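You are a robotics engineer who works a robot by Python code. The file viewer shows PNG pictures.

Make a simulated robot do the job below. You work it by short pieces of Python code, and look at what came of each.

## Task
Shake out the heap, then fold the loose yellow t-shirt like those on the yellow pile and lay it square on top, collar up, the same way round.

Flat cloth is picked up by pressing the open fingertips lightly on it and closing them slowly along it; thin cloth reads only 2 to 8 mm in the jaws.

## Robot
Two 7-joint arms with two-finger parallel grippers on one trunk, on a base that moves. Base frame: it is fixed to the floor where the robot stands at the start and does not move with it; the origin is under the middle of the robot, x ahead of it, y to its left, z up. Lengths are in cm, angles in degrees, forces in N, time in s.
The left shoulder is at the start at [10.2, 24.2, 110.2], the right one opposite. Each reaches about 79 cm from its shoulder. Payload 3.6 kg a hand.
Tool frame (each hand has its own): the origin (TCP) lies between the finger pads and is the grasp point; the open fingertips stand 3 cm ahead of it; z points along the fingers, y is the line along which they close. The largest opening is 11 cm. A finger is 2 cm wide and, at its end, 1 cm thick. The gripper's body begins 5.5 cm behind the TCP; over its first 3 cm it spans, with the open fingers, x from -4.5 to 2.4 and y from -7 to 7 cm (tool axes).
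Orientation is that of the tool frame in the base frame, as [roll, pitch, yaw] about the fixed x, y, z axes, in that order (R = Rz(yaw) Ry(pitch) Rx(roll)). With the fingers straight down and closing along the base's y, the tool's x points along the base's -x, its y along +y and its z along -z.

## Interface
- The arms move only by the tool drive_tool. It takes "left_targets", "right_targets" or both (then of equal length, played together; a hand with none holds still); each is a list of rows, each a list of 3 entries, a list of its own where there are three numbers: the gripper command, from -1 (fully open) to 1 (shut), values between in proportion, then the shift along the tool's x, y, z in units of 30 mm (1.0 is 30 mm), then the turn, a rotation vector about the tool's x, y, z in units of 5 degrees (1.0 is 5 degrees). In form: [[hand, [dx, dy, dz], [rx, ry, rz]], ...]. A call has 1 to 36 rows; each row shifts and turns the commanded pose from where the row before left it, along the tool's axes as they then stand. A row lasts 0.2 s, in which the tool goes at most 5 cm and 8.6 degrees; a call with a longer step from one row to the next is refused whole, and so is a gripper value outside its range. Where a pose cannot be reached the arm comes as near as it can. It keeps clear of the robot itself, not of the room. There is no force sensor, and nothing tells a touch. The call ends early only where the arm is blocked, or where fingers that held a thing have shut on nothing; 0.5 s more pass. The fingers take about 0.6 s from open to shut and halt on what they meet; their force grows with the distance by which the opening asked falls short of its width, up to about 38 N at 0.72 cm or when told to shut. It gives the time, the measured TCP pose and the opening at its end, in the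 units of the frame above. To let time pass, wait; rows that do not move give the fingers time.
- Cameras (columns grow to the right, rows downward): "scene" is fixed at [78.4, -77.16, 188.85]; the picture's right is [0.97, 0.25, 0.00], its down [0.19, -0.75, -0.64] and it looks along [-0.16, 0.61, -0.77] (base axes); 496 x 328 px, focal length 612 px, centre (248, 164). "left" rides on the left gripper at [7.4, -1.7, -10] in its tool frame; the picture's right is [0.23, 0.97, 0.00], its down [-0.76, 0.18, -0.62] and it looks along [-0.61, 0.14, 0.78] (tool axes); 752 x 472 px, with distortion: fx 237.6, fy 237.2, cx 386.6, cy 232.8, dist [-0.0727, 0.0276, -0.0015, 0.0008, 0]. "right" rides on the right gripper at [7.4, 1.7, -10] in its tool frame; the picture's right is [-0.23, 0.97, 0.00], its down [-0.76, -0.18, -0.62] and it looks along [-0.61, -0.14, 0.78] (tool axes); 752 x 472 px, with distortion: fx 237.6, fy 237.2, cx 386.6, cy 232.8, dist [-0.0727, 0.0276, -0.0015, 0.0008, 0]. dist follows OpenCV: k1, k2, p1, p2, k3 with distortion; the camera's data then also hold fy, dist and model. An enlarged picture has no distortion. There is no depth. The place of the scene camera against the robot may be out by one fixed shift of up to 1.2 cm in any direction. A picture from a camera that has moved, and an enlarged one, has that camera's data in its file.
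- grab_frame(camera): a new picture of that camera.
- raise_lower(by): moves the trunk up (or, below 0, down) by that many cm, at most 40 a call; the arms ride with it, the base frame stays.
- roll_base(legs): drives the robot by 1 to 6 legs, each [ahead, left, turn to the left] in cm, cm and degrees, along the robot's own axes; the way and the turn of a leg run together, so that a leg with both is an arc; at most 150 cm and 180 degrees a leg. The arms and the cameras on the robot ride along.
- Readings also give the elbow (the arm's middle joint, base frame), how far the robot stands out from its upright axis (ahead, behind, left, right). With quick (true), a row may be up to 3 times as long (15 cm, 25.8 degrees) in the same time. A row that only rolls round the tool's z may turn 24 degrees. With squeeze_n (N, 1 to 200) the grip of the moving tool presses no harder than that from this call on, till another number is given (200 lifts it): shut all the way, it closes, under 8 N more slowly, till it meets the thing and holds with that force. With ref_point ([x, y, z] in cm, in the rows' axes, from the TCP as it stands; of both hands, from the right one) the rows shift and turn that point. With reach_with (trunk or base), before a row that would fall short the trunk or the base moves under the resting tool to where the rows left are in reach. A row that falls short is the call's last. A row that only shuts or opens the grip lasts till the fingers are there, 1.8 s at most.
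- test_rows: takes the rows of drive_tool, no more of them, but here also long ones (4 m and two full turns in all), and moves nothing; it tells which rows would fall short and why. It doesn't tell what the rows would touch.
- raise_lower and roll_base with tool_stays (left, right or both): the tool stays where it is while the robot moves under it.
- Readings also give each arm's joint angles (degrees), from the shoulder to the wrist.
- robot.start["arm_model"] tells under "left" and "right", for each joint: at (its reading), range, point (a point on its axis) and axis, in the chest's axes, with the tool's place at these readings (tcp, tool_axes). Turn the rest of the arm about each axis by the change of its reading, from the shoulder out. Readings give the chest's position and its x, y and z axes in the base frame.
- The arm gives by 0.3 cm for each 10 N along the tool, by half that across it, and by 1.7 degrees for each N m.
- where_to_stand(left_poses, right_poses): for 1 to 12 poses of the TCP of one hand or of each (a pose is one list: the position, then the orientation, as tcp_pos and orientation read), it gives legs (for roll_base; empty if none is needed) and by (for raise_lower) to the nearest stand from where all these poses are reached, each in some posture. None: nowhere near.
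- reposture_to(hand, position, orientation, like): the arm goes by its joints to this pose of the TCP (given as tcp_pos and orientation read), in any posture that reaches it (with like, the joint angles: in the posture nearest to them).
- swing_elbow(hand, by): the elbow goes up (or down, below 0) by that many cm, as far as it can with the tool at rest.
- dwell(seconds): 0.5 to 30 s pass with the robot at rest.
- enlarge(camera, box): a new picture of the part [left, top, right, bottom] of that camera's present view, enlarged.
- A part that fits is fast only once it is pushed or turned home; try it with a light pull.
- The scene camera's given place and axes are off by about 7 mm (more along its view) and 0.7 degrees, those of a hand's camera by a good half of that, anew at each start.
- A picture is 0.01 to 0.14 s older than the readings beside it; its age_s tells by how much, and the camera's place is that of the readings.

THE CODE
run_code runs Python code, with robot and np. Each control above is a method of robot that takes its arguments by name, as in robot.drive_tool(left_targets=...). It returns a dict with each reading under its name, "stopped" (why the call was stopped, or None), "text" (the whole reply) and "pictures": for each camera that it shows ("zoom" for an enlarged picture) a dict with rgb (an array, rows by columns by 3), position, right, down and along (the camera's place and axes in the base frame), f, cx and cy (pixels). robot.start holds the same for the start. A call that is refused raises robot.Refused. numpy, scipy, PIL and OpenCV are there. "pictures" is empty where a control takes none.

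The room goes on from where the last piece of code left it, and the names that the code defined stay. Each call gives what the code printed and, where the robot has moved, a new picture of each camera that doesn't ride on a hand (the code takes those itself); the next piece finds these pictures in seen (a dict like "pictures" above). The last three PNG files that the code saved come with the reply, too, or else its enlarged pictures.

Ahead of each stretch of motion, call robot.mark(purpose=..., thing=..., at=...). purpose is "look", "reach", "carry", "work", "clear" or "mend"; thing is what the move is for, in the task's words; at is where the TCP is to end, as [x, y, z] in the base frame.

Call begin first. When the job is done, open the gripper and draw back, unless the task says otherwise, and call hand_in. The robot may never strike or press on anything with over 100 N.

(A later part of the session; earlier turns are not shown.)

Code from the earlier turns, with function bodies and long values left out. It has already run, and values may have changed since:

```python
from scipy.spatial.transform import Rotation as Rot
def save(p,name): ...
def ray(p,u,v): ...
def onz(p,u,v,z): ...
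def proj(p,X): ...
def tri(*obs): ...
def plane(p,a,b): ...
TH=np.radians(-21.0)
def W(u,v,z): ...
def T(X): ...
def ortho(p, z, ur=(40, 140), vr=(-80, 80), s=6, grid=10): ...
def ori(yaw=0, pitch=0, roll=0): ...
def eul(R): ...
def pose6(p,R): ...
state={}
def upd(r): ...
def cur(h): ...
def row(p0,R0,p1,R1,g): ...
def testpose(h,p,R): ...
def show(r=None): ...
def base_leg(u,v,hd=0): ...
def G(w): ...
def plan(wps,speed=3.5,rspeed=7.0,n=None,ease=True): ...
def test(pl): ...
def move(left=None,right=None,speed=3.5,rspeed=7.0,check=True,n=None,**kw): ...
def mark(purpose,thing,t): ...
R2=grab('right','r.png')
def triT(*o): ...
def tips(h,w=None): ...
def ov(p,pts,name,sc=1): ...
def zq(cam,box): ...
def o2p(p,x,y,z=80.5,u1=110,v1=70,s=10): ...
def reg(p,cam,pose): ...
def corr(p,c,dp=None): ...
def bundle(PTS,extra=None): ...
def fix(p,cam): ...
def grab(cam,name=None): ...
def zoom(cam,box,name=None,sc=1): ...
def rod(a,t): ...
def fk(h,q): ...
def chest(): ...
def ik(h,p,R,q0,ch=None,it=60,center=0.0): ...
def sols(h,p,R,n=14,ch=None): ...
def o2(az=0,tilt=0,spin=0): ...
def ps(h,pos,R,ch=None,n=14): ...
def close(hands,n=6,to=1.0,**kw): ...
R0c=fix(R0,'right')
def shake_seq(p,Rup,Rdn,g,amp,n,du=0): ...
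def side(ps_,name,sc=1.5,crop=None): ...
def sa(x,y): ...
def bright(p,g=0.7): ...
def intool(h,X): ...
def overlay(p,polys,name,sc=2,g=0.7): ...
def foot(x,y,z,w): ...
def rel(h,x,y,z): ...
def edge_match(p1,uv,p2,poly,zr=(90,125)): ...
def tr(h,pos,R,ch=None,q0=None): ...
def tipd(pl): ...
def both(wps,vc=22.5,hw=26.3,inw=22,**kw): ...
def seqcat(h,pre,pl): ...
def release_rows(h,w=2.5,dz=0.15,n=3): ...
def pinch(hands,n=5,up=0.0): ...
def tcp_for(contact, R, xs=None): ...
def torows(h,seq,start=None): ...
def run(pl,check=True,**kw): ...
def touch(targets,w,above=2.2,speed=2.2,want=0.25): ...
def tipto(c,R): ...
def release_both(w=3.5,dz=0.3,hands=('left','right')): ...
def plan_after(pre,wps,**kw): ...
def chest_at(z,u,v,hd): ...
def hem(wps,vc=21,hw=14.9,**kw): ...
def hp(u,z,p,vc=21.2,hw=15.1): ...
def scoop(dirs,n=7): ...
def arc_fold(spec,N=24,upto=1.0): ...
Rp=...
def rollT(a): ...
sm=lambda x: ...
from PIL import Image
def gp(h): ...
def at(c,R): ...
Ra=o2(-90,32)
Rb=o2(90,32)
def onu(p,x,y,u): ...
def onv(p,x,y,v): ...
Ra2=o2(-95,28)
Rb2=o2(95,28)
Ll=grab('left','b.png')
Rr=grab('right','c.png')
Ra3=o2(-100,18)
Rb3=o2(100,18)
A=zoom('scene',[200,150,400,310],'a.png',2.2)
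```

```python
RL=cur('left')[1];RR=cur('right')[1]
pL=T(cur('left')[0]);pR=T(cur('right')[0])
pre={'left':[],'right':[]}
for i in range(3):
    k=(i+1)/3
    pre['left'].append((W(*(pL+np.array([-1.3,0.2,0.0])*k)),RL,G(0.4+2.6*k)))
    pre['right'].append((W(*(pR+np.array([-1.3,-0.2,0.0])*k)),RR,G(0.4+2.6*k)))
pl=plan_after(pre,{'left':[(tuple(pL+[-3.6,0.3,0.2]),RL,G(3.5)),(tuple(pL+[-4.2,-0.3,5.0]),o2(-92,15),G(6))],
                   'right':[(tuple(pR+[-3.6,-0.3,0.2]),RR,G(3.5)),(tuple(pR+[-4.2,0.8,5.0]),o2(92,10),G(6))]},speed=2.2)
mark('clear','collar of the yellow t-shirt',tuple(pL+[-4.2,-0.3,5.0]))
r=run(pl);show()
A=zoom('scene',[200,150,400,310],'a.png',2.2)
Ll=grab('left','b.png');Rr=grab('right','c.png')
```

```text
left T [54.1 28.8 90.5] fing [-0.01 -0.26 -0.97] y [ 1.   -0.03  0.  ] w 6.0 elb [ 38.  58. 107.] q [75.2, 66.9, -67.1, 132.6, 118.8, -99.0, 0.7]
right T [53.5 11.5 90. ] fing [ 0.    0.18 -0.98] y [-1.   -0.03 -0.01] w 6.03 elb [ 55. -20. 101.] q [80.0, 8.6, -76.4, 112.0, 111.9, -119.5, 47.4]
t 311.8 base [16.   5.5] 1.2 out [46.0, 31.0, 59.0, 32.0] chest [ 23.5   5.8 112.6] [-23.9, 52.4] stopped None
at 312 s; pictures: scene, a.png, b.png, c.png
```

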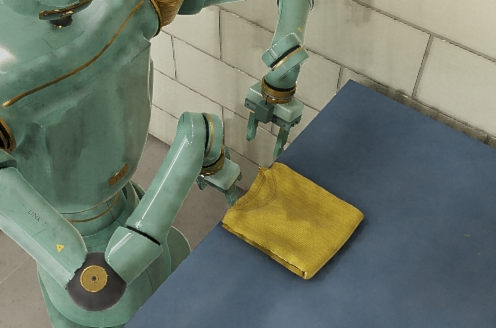

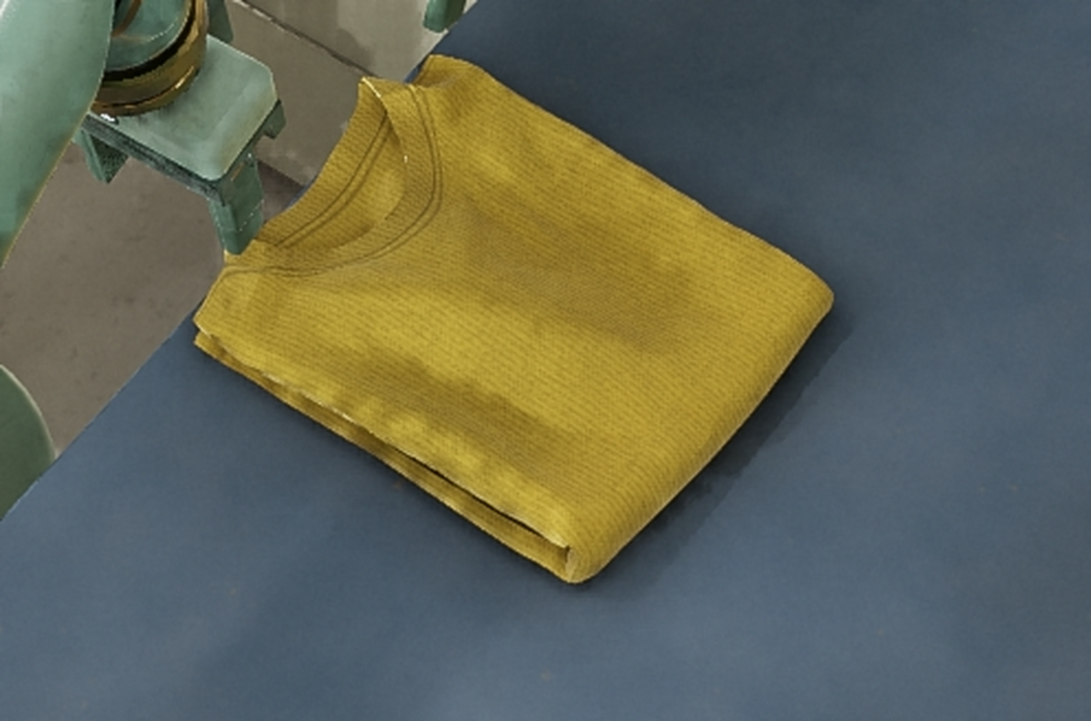

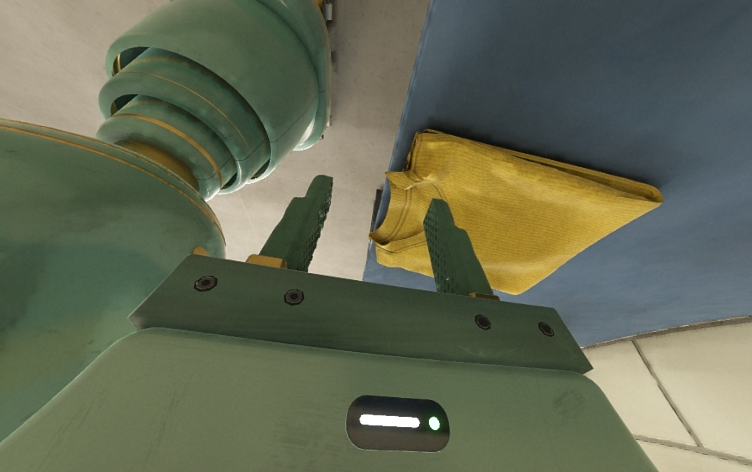

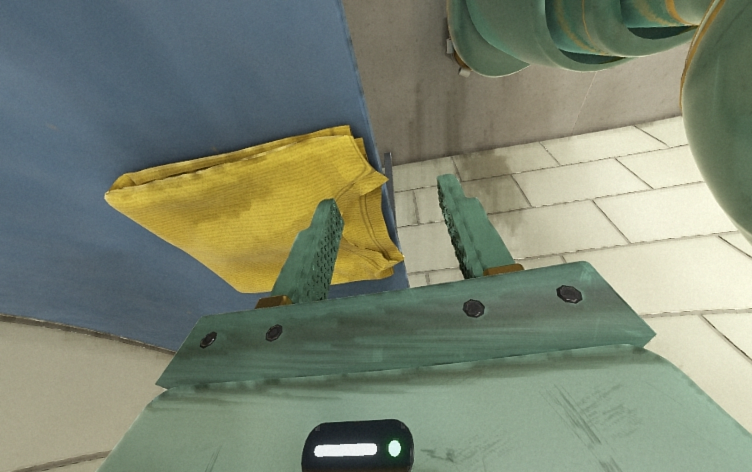

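```python
s=2.2
for nm,o in (('left collar tip',((A,362/s,78/s),(Ll,386,172),(Rr,403,259))),('right collar tip',((Ll,369,235),(Rr,388,179))),
             ('right shoulder',((A,193/s,320/s),(Rr,361,138))),('left shoulder',((A,428/s,57/s),(Ll,415,133))),
             ('fold right top',((A,571/s,546/s),(Rr,106,195))),('fold left',((A,833/s,298/s),(Ll,663,198))),('hem right',((A,194/s,343/s),(Rr,349,125)))):
    print(nm,triT(*o))
B=zoom('scene',[200,150,400,310]);ortho(B,82,ur=(48,86),vr=(2,38),s=22,grid=2).save('a.png')
S=grab('scene');Image.fromarray(S['rgb']).resize((1240,820),Image.LANCZOS).save('b.png')
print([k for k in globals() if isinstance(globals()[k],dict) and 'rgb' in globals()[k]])
import os;print(sorted(os.listdir('.'))[:60])
print(robot.start.keys());print({k:v for k,v in robot.start.items() if k not in('pictures','arm_model')}['text'][:1500])
```

```text
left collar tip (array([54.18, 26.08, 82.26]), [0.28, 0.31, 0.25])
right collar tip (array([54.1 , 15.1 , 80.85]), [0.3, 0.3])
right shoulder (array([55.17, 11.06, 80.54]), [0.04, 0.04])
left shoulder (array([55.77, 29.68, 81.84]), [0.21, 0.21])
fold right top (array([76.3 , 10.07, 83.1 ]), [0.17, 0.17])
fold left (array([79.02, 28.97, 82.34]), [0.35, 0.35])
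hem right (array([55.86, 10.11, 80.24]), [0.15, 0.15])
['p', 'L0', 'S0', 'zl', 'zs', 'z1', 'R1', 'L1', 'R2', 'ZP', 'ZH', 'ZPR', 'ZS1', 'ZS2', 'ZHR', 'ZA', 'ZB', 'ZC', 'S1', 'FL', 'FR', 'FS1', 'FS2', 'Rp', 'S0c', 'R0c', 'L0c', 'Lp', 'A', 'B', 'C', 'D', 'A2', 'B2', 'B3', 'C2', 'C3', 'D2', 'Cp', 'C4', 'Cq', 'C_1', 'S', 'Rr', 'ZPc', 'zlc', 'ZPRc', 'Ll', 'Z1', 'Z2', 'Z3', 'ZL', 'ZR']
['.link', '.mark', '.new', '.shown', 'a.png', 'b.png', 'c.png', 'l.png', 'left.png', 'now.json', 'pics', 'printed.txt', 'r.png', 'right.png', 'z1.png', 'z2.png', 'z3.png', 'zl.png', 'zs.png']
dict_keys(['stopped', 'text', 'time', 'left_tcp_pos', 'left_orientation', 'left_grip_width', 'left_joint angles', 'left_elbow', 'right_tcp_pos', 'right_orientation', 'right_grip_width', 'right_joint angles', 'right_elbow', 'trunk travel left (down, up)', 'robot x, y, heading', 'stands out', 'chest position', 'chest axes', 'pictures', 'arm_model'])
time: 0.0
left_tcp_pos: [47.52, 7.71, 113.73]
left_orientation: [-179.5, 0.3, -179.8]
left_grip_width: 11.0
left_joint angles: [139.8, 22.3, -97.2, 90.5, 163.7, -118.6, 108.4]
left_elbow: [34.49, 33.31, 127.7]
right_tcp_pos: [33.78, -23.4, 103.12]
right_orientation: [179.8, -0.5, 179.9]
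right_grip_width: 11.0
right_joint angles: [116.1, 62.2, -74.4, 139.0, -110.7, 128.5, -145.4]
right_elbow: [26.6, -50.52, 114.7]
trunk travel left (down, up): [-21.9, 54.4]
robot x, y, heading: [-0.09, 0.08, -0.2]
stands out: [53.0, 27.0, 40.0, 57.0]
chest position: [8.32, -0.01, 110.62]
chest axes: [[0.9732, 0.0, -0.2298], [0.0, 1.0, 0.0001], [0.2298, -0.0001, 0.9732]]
at 312 s; pictures: a.png, b.png
```

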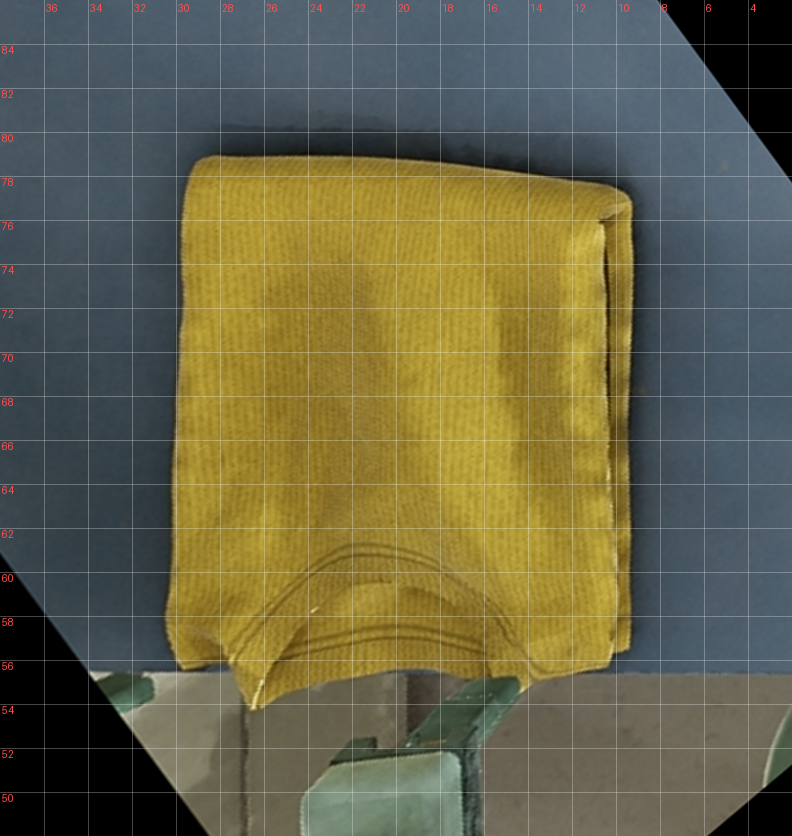

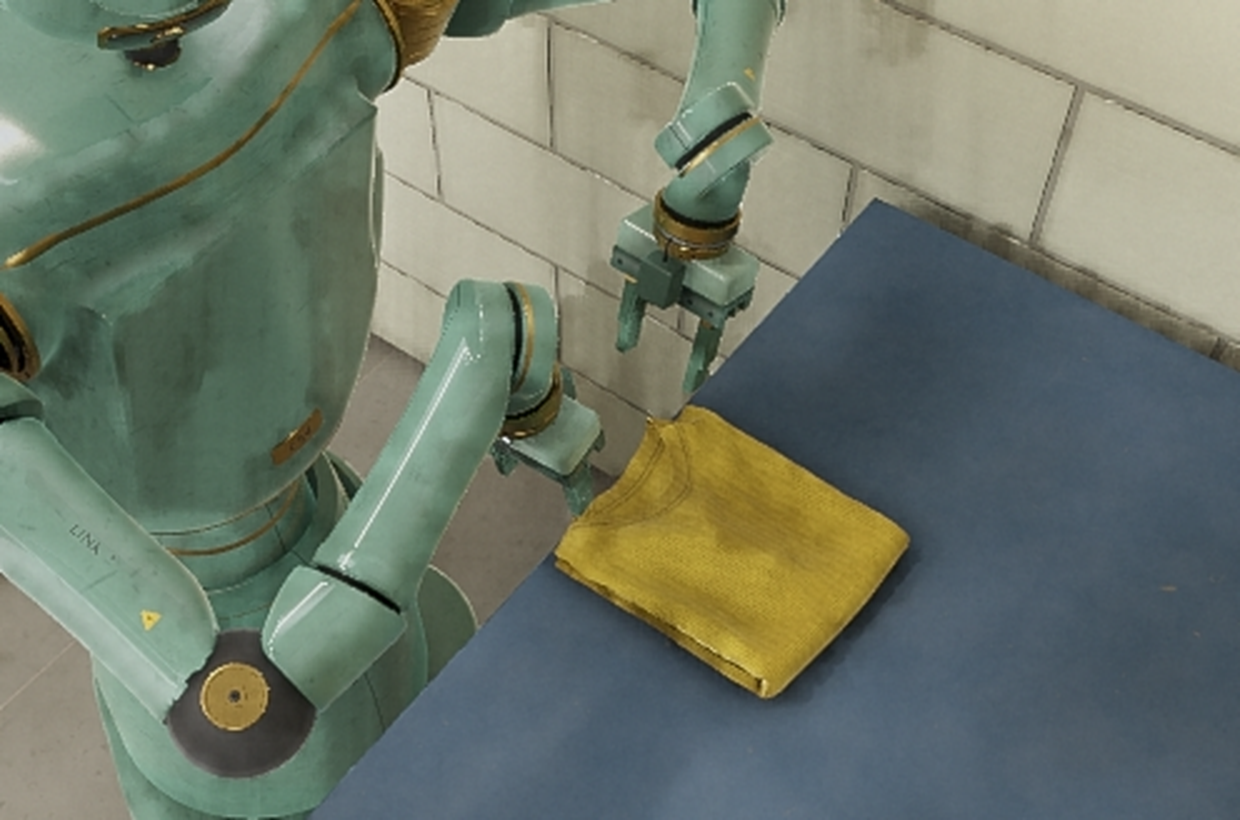

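```python
for k in ['R0c','L0c','R1','R2','Rp','Lp','FR','Cp','Cq','C','D','C2','C3','C4','D2']:
    p=globals()[k];print(k,T(p['position']).round(0),T(p['along']).round(2),p['rgb'].shape,'dist' in p)
Image.fromarray(R0c['rgb']).resize((1128,708)).save('a.png')
Image.fromarray(Rp['rgb']).resize((1128,708)).save('b.png')
Image.fromarray(R2['rgb']).resize((1128,708)).save('c.png')
```

```text
R0c [ 32. -11. 113.] [ 0.62  0.09 -0.78] (472, 752, 3) True
L0c [ 35.  20. 124.] [ 0.51  0.35 -0.79] (472, 752, 3) True
R1 [ 49. -11. 113.] [ 0.6  -0.14 -0.79] (472, 752, 3) True
R2 [ 49. -11. 113.] [ 0.6  -0.14 -0.79] (472, 752, 3) True
Rp [60. 22. 94.] [-0.15 -0.62 -0.77] (472, 752, 3) True
Lp [84.  2. 90.] [ 0.91 -0.01 -0.42] (472, 752, 3) True
FR [ 49. -11. 113.] [ 0.6  -0.14 -0.79] (472, 752, 3) False
Cp [ 67. -16.  97.] [-0.11  0.95  0.28] (472, 752, 3) False
Cq [ 67. -16.  96.] [-0.03  0.96  0.28] (472, 752, 3) False
C [60. 22. 94.] [-0.15 -0.62 -0.77] (472, 752, 3) False
D [85. 17. 91.] [ 0.87  0.15 -0.46] (472, 752, 3) False
C2 [ 64.  -6. 146.] [ 0.5   0.74 -0.44] (472, 752, 3) False
C3 [ 64.  -6. 146.] [ 0.5   0.74 -0.44] (472, 752, 3) False
C4 [ 58. -11.  96.] [0.42 0.84 0.34] (472, 752, 3) False
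D2 [ 71.  31. 119.] [ 0.23 -0.9   0.37] (472, 752, 3) False
at 312 s; pictures: a.png, b.png, c.png
```

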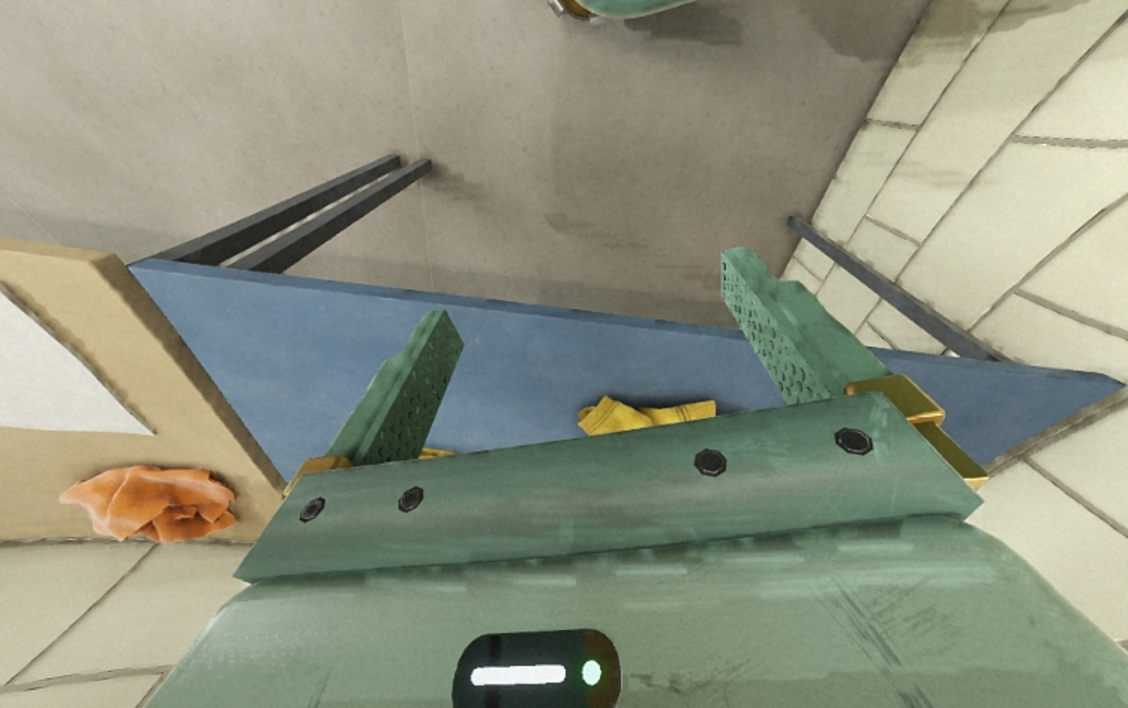

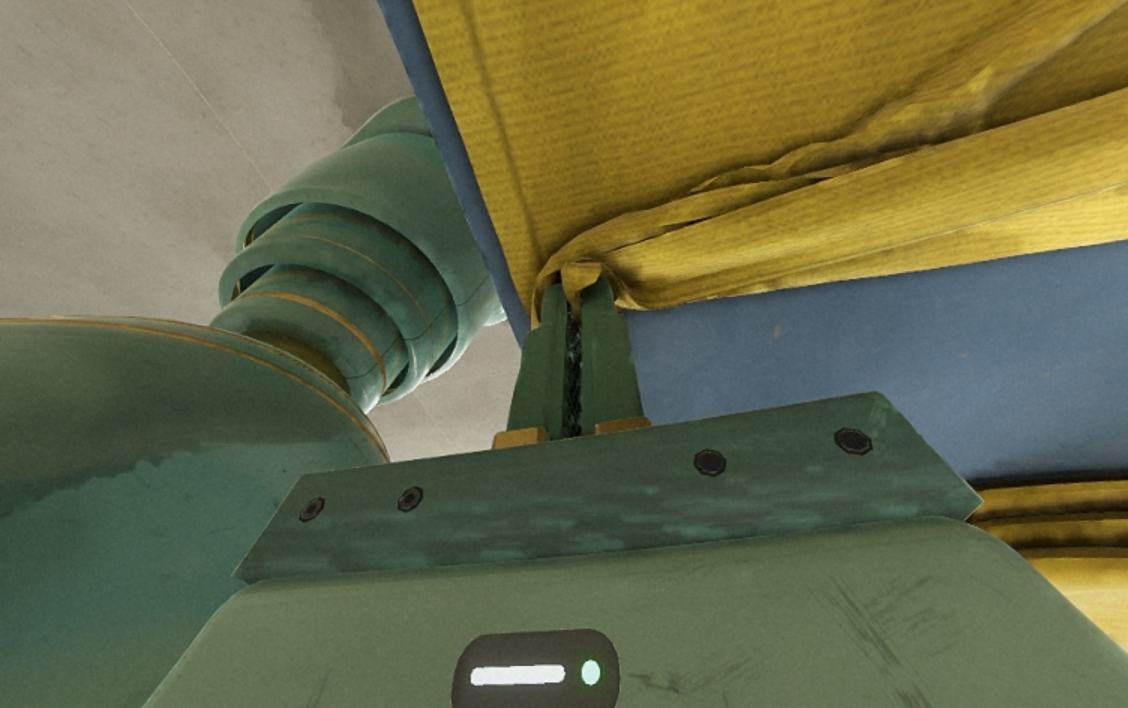

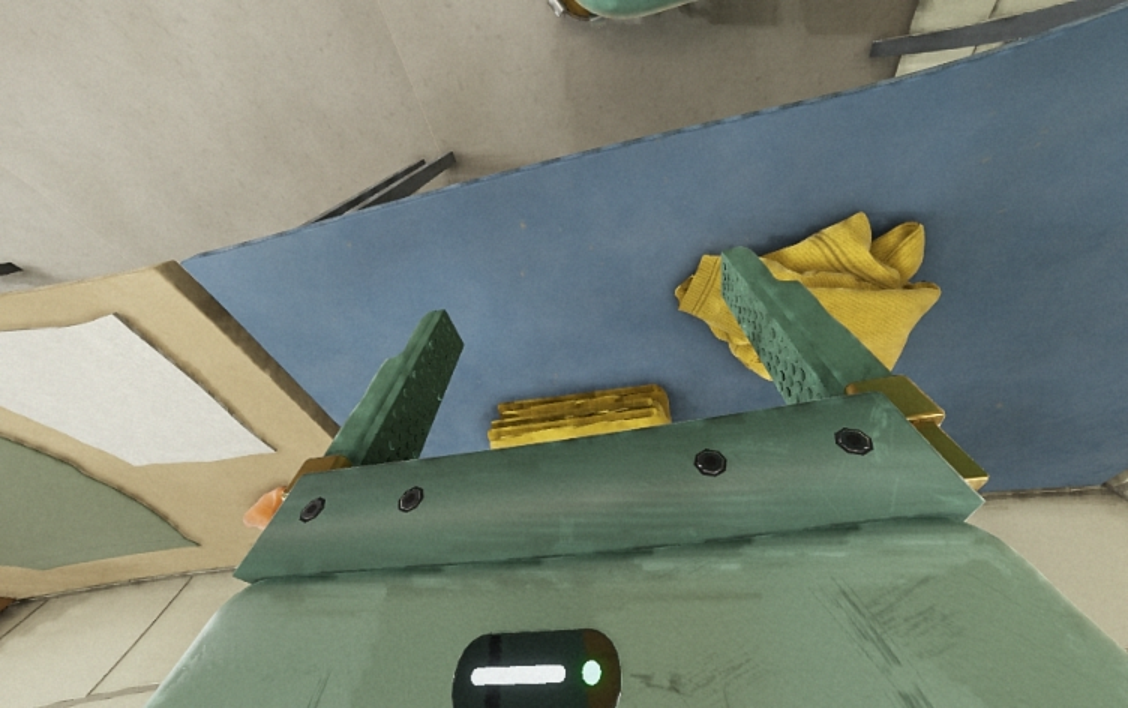

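```python
print('leg1',T(onz(R0c,430/1.5,168/1.5,0)).round(1),T(onz(R2,455/1.5,160/1.5,0)).round(1),'leg2',T(onz(R0c,399/1.5,162/1.5,0)).round(1))
print('table corner',T(onz(R2,181/1.5,262/1.5,80)).round(1),triT((R2,181/1.5,262/1.5),(R0c,129/1.5,266/1.5)),'neighbour corner',triT((R2,158/1.5,266/1.5),(R0c,92/1.5,258/1.5)))
ortho(R2,80,ur=(40,135),vr=(-110,10),s=8,grid=10).save('a.png')
# base outline from the hand cameras
Ll=grab('left');Rr=grab('right')
print('wheel L',[T(onz(Ll,331,48,z)).round(1).tolist() for z in (3,10)],[T(onz(Ll,326,135,z)).round(1).tolist() for z in (3,10,20)])
print('wheel R',[T(onz(Rr,461,72,z)).round(1).tolist() for z in (3,10)],[T(onz(Rr,446,45,z)).round(1).tolist() for z in (3,10)])
ortho(Ll,8,ur=(-25,60),vr=(-40,50),s=9,grid=10).save('b.png');ortho(Rr,8,ur=(-25,60),vr=(-40,50),s=9,grid=10).save('c.png')
```

```text
leg1 [ 60.  -51.4   0. ] [ 59.1 -50.9   0. ] leg2 [ 59.4 -60.4   0. ]
table corner [ 53.9 -55.   80. ] (array([ 53.93, -55.07,  79.93]), [0.03, 0.03]) neighbour corner (array([ 53.86, -58.56,  79.39]), [0.01, 0.01])
wheel L [[34.6, 11.5, 3.0], [35.9, 13.5, 10.0]] [[33.0, -21.4, 3.0], [34.4, -17.0, 10.0], [36.5, -10.7, 20.0]]
wheel R [[27.7, 31.9, 3.0], [29.5, 29.7, 10.0]] [[32.8, 23.0, 3.0], [34.2, 21.5, 10.0]]
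at 312 s; pictures: a.png, b.png, c.png
```

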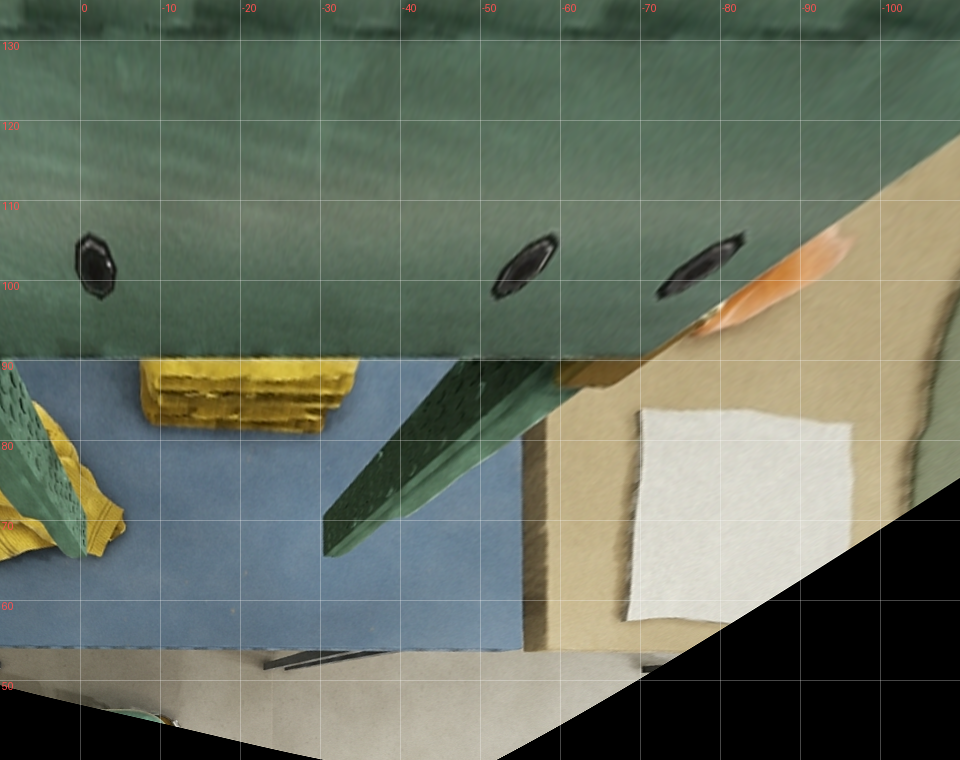

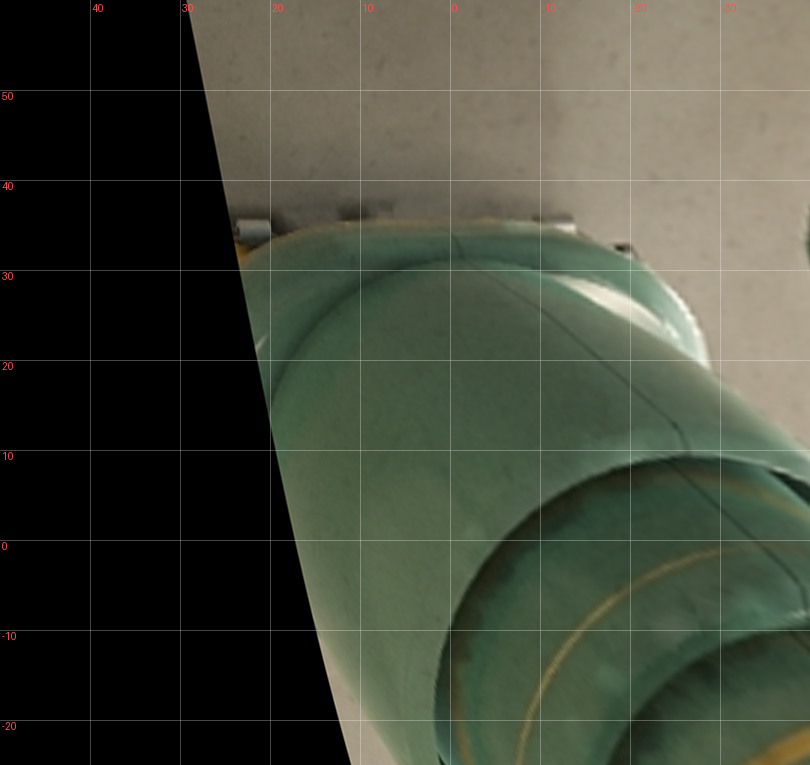

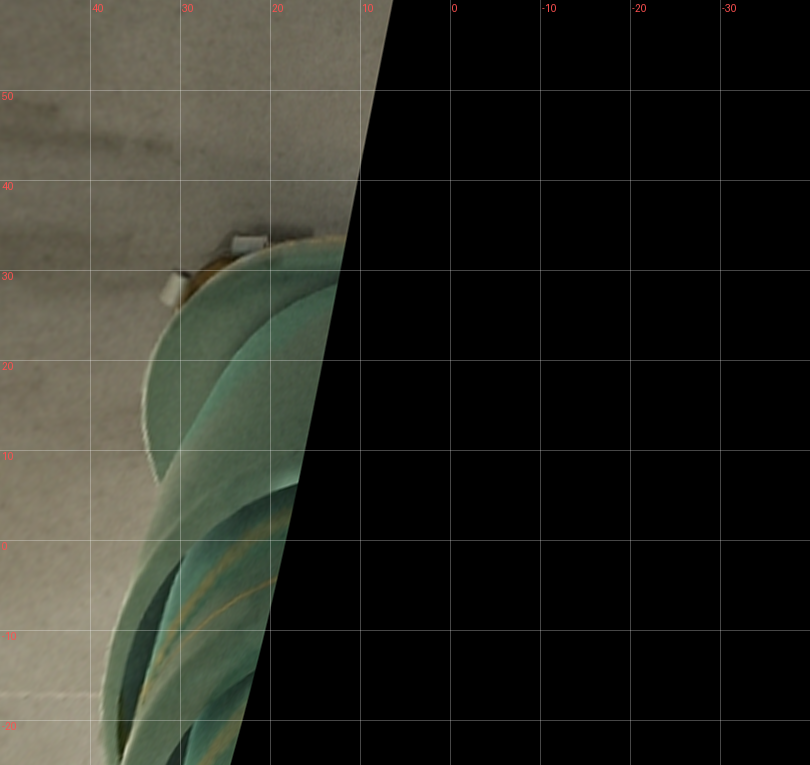

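```python
def clampR(h,al,th,psi):
    al,th,psi=np.radians([al,th,psi]);d=np.array([np.cos(al),np.sin(al),0]);b=np.array([-np.sin(al),np.cos(al),0]);k=np.array([0,0,1.])
    f0=np.sin(th)*d-np.cos(th)*k;y0=np.cos(th)*d+np.sin(th)*k;f=np.cos(psi)*f0-np.sin(psi)*b
    y=y0 if h=='left' else -y0;x=np.cross(y,f)
    return np.column_stack([W(*x),W(*y),W(*f)])
def tipat(c,R): return tuple(float(v) for v in np.round(T(W(*c)-R@np.array([0,0,3.0])),2))
def chain(h,psi,items,q=None,pr=True):
    q=state[h+'_joint angles'] if q is None else q;worst=(0,99)
    for b,c,al,th in items:
        ch=chest_at(*b);R=clampR(h,al,th,psi)
        q,e,m=ik(h,W(*tipat(c,R)),R,q,ch,center=0.15,it=80);worst=(max(worst[0],e),min(worst[1],m))
        if pr: print(h,b,c,al,th,q.round(0).astype(int).tolist(),'err',round(e,3),'m',round(m),'elb',T(ch[0]+ch[1]@fk(h,q)[3][3]).round(0))
    return worst
b1=(112.6,-2,8,0);b2=(112.6,30,-30,15)
chain('left',25,[(b1,(57,27.2,78),0,40),(b1,(55.5,27.2,81),0,40),(b1,(63,27.2,110),0,50),(b1,(58,21,110),37,55),(b1,(55.8,12.2,110),75,55),(b2,(84.7,-11,108),90,55),(b2,(84.7,-20,96),90,42),(b2,(84.7,-28.3,86.5),90,30),(b2,(84.7,-33,92),90,25)])
chain('right',8,[(b1,(57,12.2,78),0,40),(b1,(55.5,12.2,81),0,40),(b1,(63,12.2,110),0,50),(b1,(67,9,110),37,55),(b1,(70,8.4,110),75,55),(b2,(99.7,-11,108),90,55),(b2,(99.7,-20,96),90,42),(b2,(99.7,-28.3,86.5),90,30),(b2,(99.7,-33,92),90,25)])
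ortho(S,0,ur=(-70,60),vr=(-40,80),s=6,grid=10).save('a.png');ortho(Rr,0,ur=(-120,60),vr=(-60,80),s=5,grid=20).save('b.png');ortho(Ll,0,ur=(-120,60),vr=(-140,60),s=4,grid=20).save('c.png')
```

```text
left (112.6, -2, 8, 0) (57, 27.2, 78) 0 40 [50, 51, -56, 105, 62, -49, -37] err 0.0 m 39 elb [22. 55. 96.]
left (112.6, -2, 8, 0) (55.5, 27.2, 81) 0 40 [50, 54, -54, 111, 63, -54, -33] err 0.0 m 33 elb [21. 56. 97.]
left (112.6, -2, 8, 0) (63, 27.2, 110) 0 50 [88, 49, -50, 104, 93, -81, -29] err 0.0 m 40 elb [ 30.  54. 109.]
left (112.6, -2, 8, 0) (58, 21, 110) 37 55 [117, 34, -89, 119, 85, -115, 54] err 0.0 m 25 elb [ 34.  47. 119.]
left (112.6, -2, 8, 0) (55.8, 12.2, 110) 75 55 [138, -8, -114, 82, 129, -131, 97] err 0.0 m 15 elb [ 33.  25. 129.]
left (112.6, 30, -30, 15) (84.7, -11, 108) 90 55 [136, -8, -115, 83, 128, -130, 99] err 0.0 m 15 elb [ 60.  -4. 128.]
left (112.6, 30, -30, 15) (84.7, -20, 96) 90 42 [116, -17, -108, 74, 118, -128, 108] err 0.0 m 6 elb [ 64.  -8. 118.]
left (112.6, 30, -30, 15) (84.7, -28.3, 86.5) 90 30 [92, -23, -96, 59, 93, -127, 106] err 0.064 m 0 elb [ 63. -11. 107.]
left (112.6, 30, -30, 15) (84.7, -33, 92) 90 25 [100, -23, -92, 55, 101, -125, 106] err 0.278 m 0 elb [ 64. -11. 111.]
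right (112.6, -2, 8, 0) (57, 12.2, 78) 0 40 [72, -2, -85, 78, 54, -109, 27] err 0.0 m 21 elb [ 35. -12.  97.]
right (112.6, -2, 8, 0) (55.5, 12.2, 81) 0 40 [78, 0, -88, 84, 63, -115, 34] err 0.0 m 23 elb [ 36. -13.  99.]
right (112.6, -2, 8, 0) (63, 12.2, 110) 0 50 [117, -2, -87, 75, 91, -113, 25] err 0.0 m 21 elb [ 38. -12. 120.]
right (112.6, -2, 8, 0) (67, 9, 110) 37 55 [102, 19, -71, 87, 75, -78, -31] err 0.0 m 42 elb [ 38. -23. 113.]
right (112.6, -2, 8, 0) (70, 8.4, 110) 75 55 [94, 8, -40, 53, 105, -87, -102] err 0.0 m 31 elb [ 39. -19. 110.]
right (112.6, 30, -30, 15) (99.7, -11, 108) 90 55 [90, 7, -37, 53, 102, -87, -104] err 0.0 m 30 elb [ 76. -45. 108.]
right (112.6, 30, -30, 15) (99.7, -20, 96) 90 42 [79, 19, -40, 66, 101, -93, -104] err 0.0 m 42 elb [ 75. -51. 102.]
right (112.6, 30, -30, 15) (99.7, -28.3, 86.5) 90 30 [72, 27, -45, 69, 98, -95, -108] err 0.0 m 50 elb [ 74. -56. 100.]
right (112.6, 30, -30, 15) (99.7, -33, 92) 90 25 [80, 34, -51, 73, 108, -103, -102] err 0.0 m 56 elb [ 75. -59. 104.]
at 312 s; pictures: a.png, b.png, c.png
```

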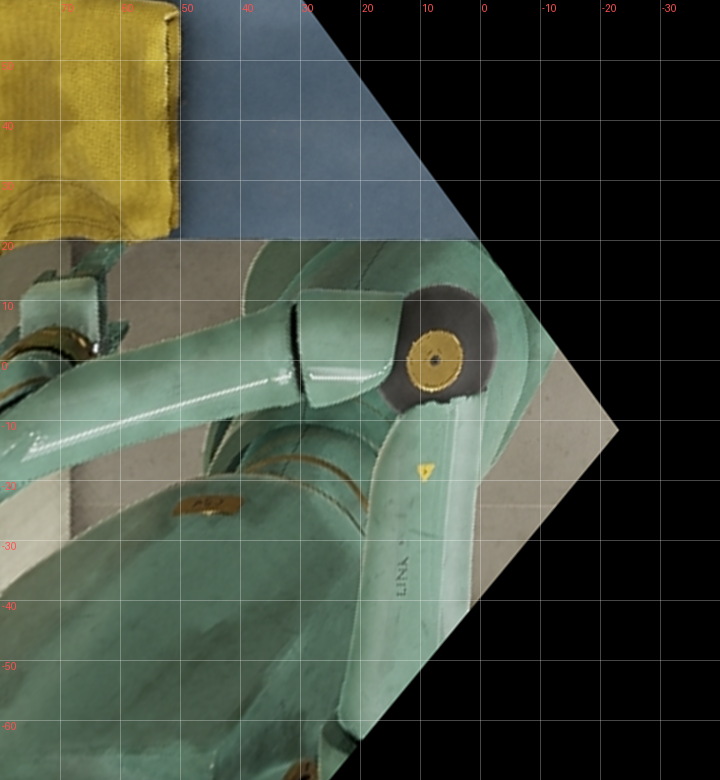

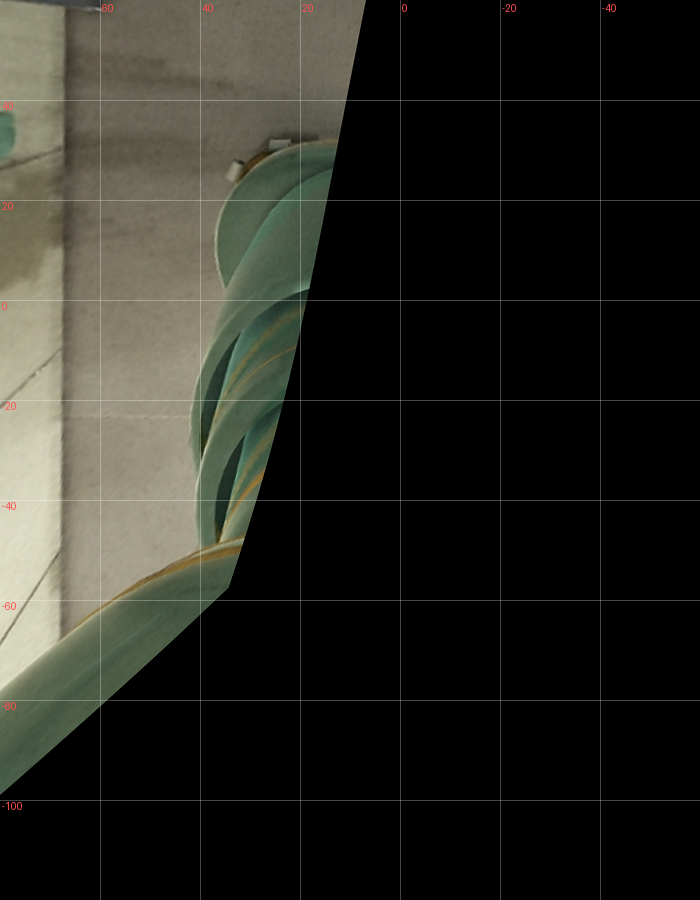

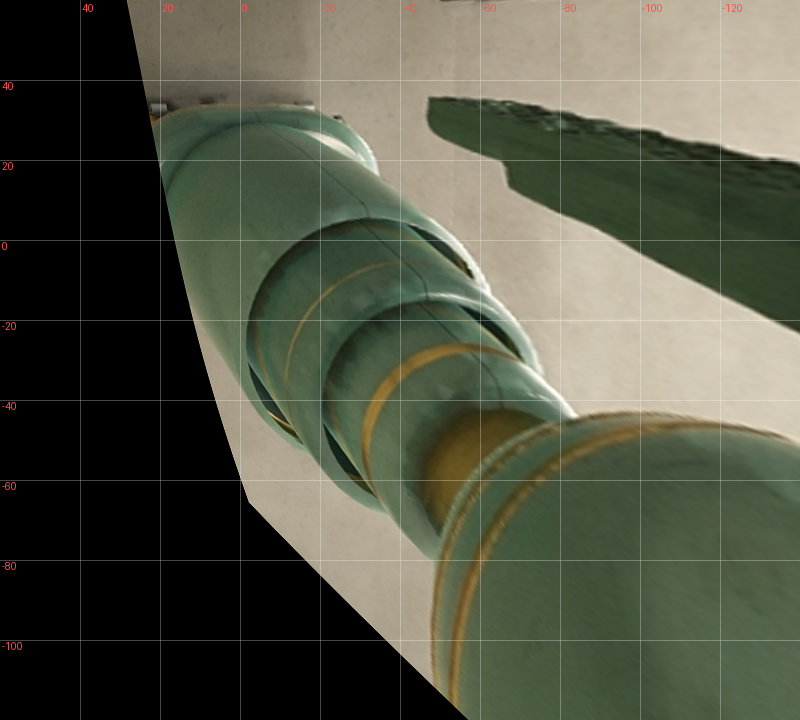

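```python
import itertools
res=[]
qL0=np.array([136,-8,-115,83,128,-130,99.]);qR0=np.array([90,7,-37,53,102,-87,-104.])
for bv,hd in itertools.product((-38,-34,-30,-26),(0,6,12,18)):
    b=(112.6,30,bv,hd)
    wl={ps_:chain('left',ps_,[(b,(84.7,-11,108),90,60),(b,(84.7,-20,96),90,40),(b,(84.7,-28.3,86.5),90,22),(b,(84.7,-32.5,87.5),90,12)],qL0,False) for ps_ in (15,25)}
    wr={ps_:chain('right',ps_,[(b,(99.7,-11,108),90,60),(b,(99.7,-20,96),90,40),(b,(99.7,-28.3,86.5),90,22),(b,(99.7,-32.5,87.5),90,12)],qR0,False) for ps_ in (8,16)}
    print(b,{k:(round(v[0],2),round(v[1])) for k,v in wl.items()},{k:(round(v[0],2),round(v[1])) for k,v in wr.items()})
```

```text
(112.6, 30, -38, 0) {15: (np.float64(0.0), 14), 25: (np.float64(0.0), 17)} {8: (np.float64(0.36), 3), 16: (np.float64(0.39), 0)}
(112.6, 30, -38, 6) {15: (np.float64(0.0), 18), 25: (np.float64(0.0), 21)} {8: (np.float64(0.13), 0), 16: (np.float64(0.06), 2)}
(112.6, 30, -38, 12) {15: (np.float64(0.0), 18), 25: (np.float64(0.0), 21)} {8: (np.float64(4.65), 0), 16: (np.float64(0.0), 19)}
(112.6, 30, -38, 18) {15: (np.float64(0.0), 9), 25: (np.float64(0.0), 13)} {8: (np.float64(0.0), 24), 16: (np.float64(0.0), 30)}
(112.6, 30, -34, 0) {15: (np.float64(0.0), 14), 25: (np.float64(0.0), 17)} {8: (np.float64(0.16), 0), 16: (np.float64(0.21), 0)}
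(112.6, 30, -34, 6) {15: (np.float64(0.0), 18), 25: (np.float64(0.0), 22)} {8: (np.float64(0.04), 7), 16: (np.float64(0.0), 14)}
(112.6, 30, -34, 12) {15: (np.float64(0.0), 11), 25: (np.float64(0.0), 14)} {8: (np.float64(0.0), 20), 16: (np.float64(0.0), 26)}
(112.6, 30, -34, 18) {15: (np.float64(0.0), 1), 25: (np.float64(0.0), 6)} {8: (np.float64(0.0), 31), 16: (np.float64(0.0), 35)}
(112.6, 30, -30, 0) {15: (np.float64(0.0), 15), 25: (np.float64(0.0), 18)} {8: (np.float64(0.08), 0), 16: (np.float64(0.0), 7)}
(112.6, 30, -30, 6) {15: (np.float64(0.0), 13), 25: (np.float64(0.0), 15)} {8: (np.float64(0.0), 13), 16: (np.float64(0.0), 21)}
(112.6, 30, -30, 12) {15: (np.float64(0.0), 3), 25: (np.float64(0.0), 7)} {8: (np.float64(0.0), 26), 16: (np.float64(0.0), 31)}
(112.6, 30, -30, 18) {15: (np.float64(0.28), 0), 25: (np.float64(0.09), 0)} {8: (np.float64(0.0), 36), 16: (np.float64(0.0), 40)}
(112.6, 30, -26, 0) {15: (np.float64(0.0), 13), 25: (np.float64(0.0), 16)} {8: (np.float64(0.02), 6), 16: (np.float64(0.0), 16)}
(112.6, 30, -26, 6) {15: (np.float64(0.0), 4), 25: (np.float64(0.0), 8)} {8: (np.float64(0.0), 20), 16: (np.float64(0.0), 27)}
(112.6, 30, -26, 12) {15: (np.float64(0.24), 0), 25: (np.float64(0.06), 0)} {8: (np.float64(0.0), 31), 16: (np.float64(0.0), 36)}
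(112.6, 30, -26, 18) {15: (np.float64(0.56), 0), 25: (np.float64(0.39), 0)} {8: (np.float64(0.0), 40), 16: (np.float64(0.0), 45)}
at 312 s; pictures: none, as the robot has not moved
```

```python
def baseT():
    b=state['robot x, y, heading'];t=T([b[0],b[1],0]);return (t[0],t[1],b[2]-np.degrees(TH))
def rebase(p,R,bf,bt=None):
    bt=bt or baseT();Rz=Rot.from_euler('z',bt[2]-bf[2],degrees=True).as_matrix()
    return W(bt[0],bt[1],0)+Rz@(p-W(bf[0],bf[1],0)),Rz@R
PSI={'left':25,'right':12};SG={'left':1,'right':-1};HALF=7.5
def pair(c,al,th,half=HALF):
    b=np.array([-np.sin(np.radians(al)),np.cos(np.radians(al)),0]);o={}
    for h in SG:
        R=clampR(h,al,th,PSI[h]);o[h]=(W(*(np.array(c,float)+SG[h]*half*b))-R@np.array([0,0,3.0]),R)
    return o
B1=(-2,8,0);B2=(30,-31,9)
def loc(c,bf,bt):
    a=np.radians(bt[2]-bf[2]);d=np.array(c[:2])-bf[:2];return (bt[0]+d[0]*np.cos(a)-d[1]*np.sin(a),bt[1]+d[0]*np.sin(a)+d[1]*np.cos(a),c[2])
cH=loc((92.1,-11,110),B2,B1);print(cH)
items=[(B1,(56,19.7,84),0,35),(B1,(56,19.7,78),0,40),(B1,(55.5,19.7,81),0,40),(B1,(60,19.7,96),0,45),(B1,(63,19.7,110),0,50),(B1,(63,19.5,110),20,52),(B1,(63,19.3,110),40,55),(B1,(63,19,110),60,58),(B1,cH,81,60),
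       (B2,(92.1,-11,107),90,58),(B2,(92.1,-16,101),90,48),(B2,(92.1,-22,94),90,36),(B2,(92.1,-28.3,86.5),90,24),(B2,(92.1,-32.5,87.5),90,15),(B2,(92.1,-33,95),90,10)]
pl={h:[] for h in SG}
for b,c,al,th in items:
    o=pair(c,al,th)
    for h in SG: pl[h].append((*rebase(*o[h],b),0.8))
print(test(pl))
```

```text
(np.float64(62.46413525176266), np.float64(18.039186532904424), 110)
every row is in reach
at 312 s; pictures: scene
```

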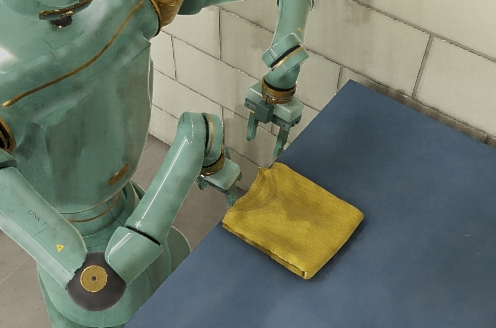

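```python
def upper(h,c,w,th=40,al=0):
    R=clampR(h,al,th,PSI[h]);y0=R[:,1]*SG[h]
    xs=1 if R[2,0]<0 else -1
    p=W(*c)-3.0*R[:,2]-w/2*y0
    p=p+np.array([0,0,0.9*abs(R[2,0])])
    return tuple(T(p)),R
mark('reach','collar end of the folded yellow t-shirt',upper('left',(60.3,27.2,80.8),8.5)[0])
upd(robot.roll_base(legs=[base_leg(*B1)],tool_stays='both'));show()
a=upper('left',(59.3,27.2,85.0),8.5);b=upper('right',(58.4,12.2,84.5),8.5)
r=move(left=[(a[0],a[1],G(8.5))],right=[(b[0],b[1],G(8.5))]);show()
A=zoom('scene',[170,130,400,310],'a.png',2.2)
Ll=grab('left','b.png');Rr=grab('right','c.png')
```

```text
left T [53.9 28.8 90.4] fing [-0.01 -0.26 -0.97] y [ 1.   -0.03 -0.  ] w 6.0 elb [ 31.  51. 105.] q [83.0, 42.4, -67.6, 89.5, 121.5, -107.9, -13.4]
right T [53.3 11.5 89.9] fing [-0.01  0.18 -0.98] y [-1.   -0.04  0.  ] w 6.03 elb [ 37. -15. 102.] q [81.1, 2.2, -63.0, 71.1, 107.3, -120.1, 9.5]
t 316.1 base [-2.3  7.8] -0.3 out [62.0, 31.0, 51.0, 31.0] chest [  5.4   8.2 112.5] [-23.9, 52.5] stopped None
left T [54.3 28.5 84.6] fing [ 0.58 -0.42 -0.69] y [ 0.76 -0.    0.64] w 8.55 elb [22. 56. 98.] q [51.7, 53.7, -53.4, 111.4, 65.7, -56.5, -32.5]
right T [53.3 12.8 84.2] fing [ 0.63 -0.21 -0.75] y [-0.77 -0.   -0.64] w 8.53 elb [ 35. -12.  99.] q [76.8, -2.9, -86.2, 82.0, 65.5, -122.2, 36.3]
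t 318.4 base [-2.3  7.8] -0.3 out [62.0, 31.0, 56.0, 30.0] chest [  5.4   8.2 112.5] [-23.9, 52.5] stopped None
at 318 s; pictures: scene, a.png, b.png, c.png
```

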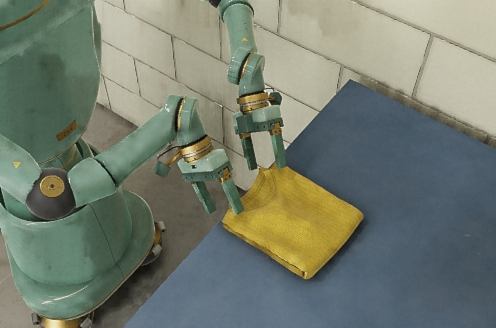

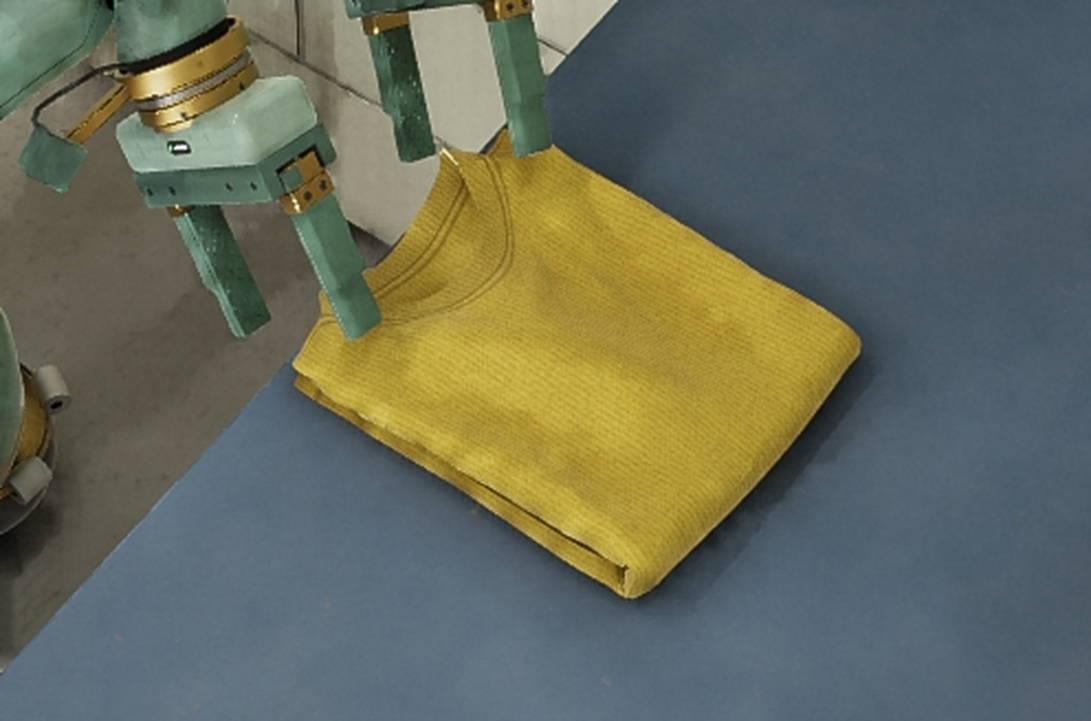

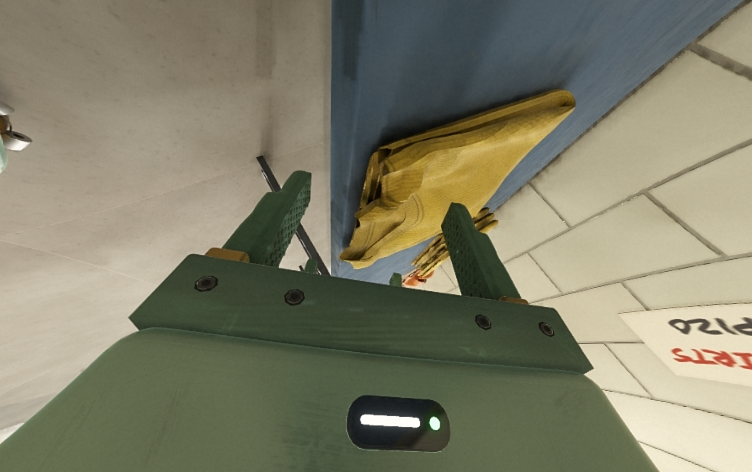

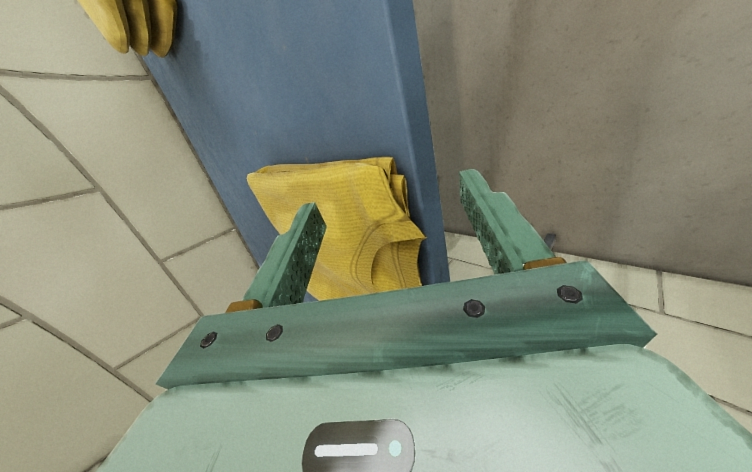

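```python
ZL=zoom('left',[270,80,520,300]);ZR=zoom('right',[270,110,520,310])
def draw(p,pts,name,sc=1.4):
    from PIL import ImageDraw
    im=Image.fromarray(p['rgb']).resize((int(p['rgb'].shape[1]*sc),int(p['rgb'].shape[0]*sc)),Image.LANCZOS);d=ImageDraw.Draw(im)
    for P,col in pts:
        uv=proj(p,[W(*x) for x in P])*sc
        if len(uv)>1:d.line([tuple(x) for x in uv],fill=col,width=1)
        else:d.ellipse([uv[0,0]-3,uv[0,1]-3,uv[0,0]+3,uv[0,1]+3],outline=col)
    im.save(name)
def tips(h):
    p,R=cur(h);w=state[h+'_grip_width'];return [([tuple(T(p+R@np.array([x,s*w/2,3.0]))) for x in (-1,1)],'cyan') for s in (-1,1)]
draw(ZL,[([(55.3,v,80.45) for v in (20,27,35)],'red'),([(60.3,26.2,82),(60.3,28.2,82)],'magenta'),([(56.3,29.8,82)],'white'),([(56.5,29.9,80.6)],'white')]+tips('left'),'b.png')
draw(ZR,[([(54.6,v,80.0) for v in (6,12,20)],'red'),([(59.4,11.2,81.5),(59.4,13.2,81.5)],'magenta'),([(55.3,10.8,81.2)],'white'),([(55.7,9.8,80.2)],'white')]+tips('right'),'c.png')
A=zoom('scene',[185,140,315,245]);draw(A,tips('left')+tips('right')+[([(55,v,80) for v in (5,20,40)],'red')],'a.png',2.2)
```

```text
at 318 s; pictures: b.png, c.png, a.png
```

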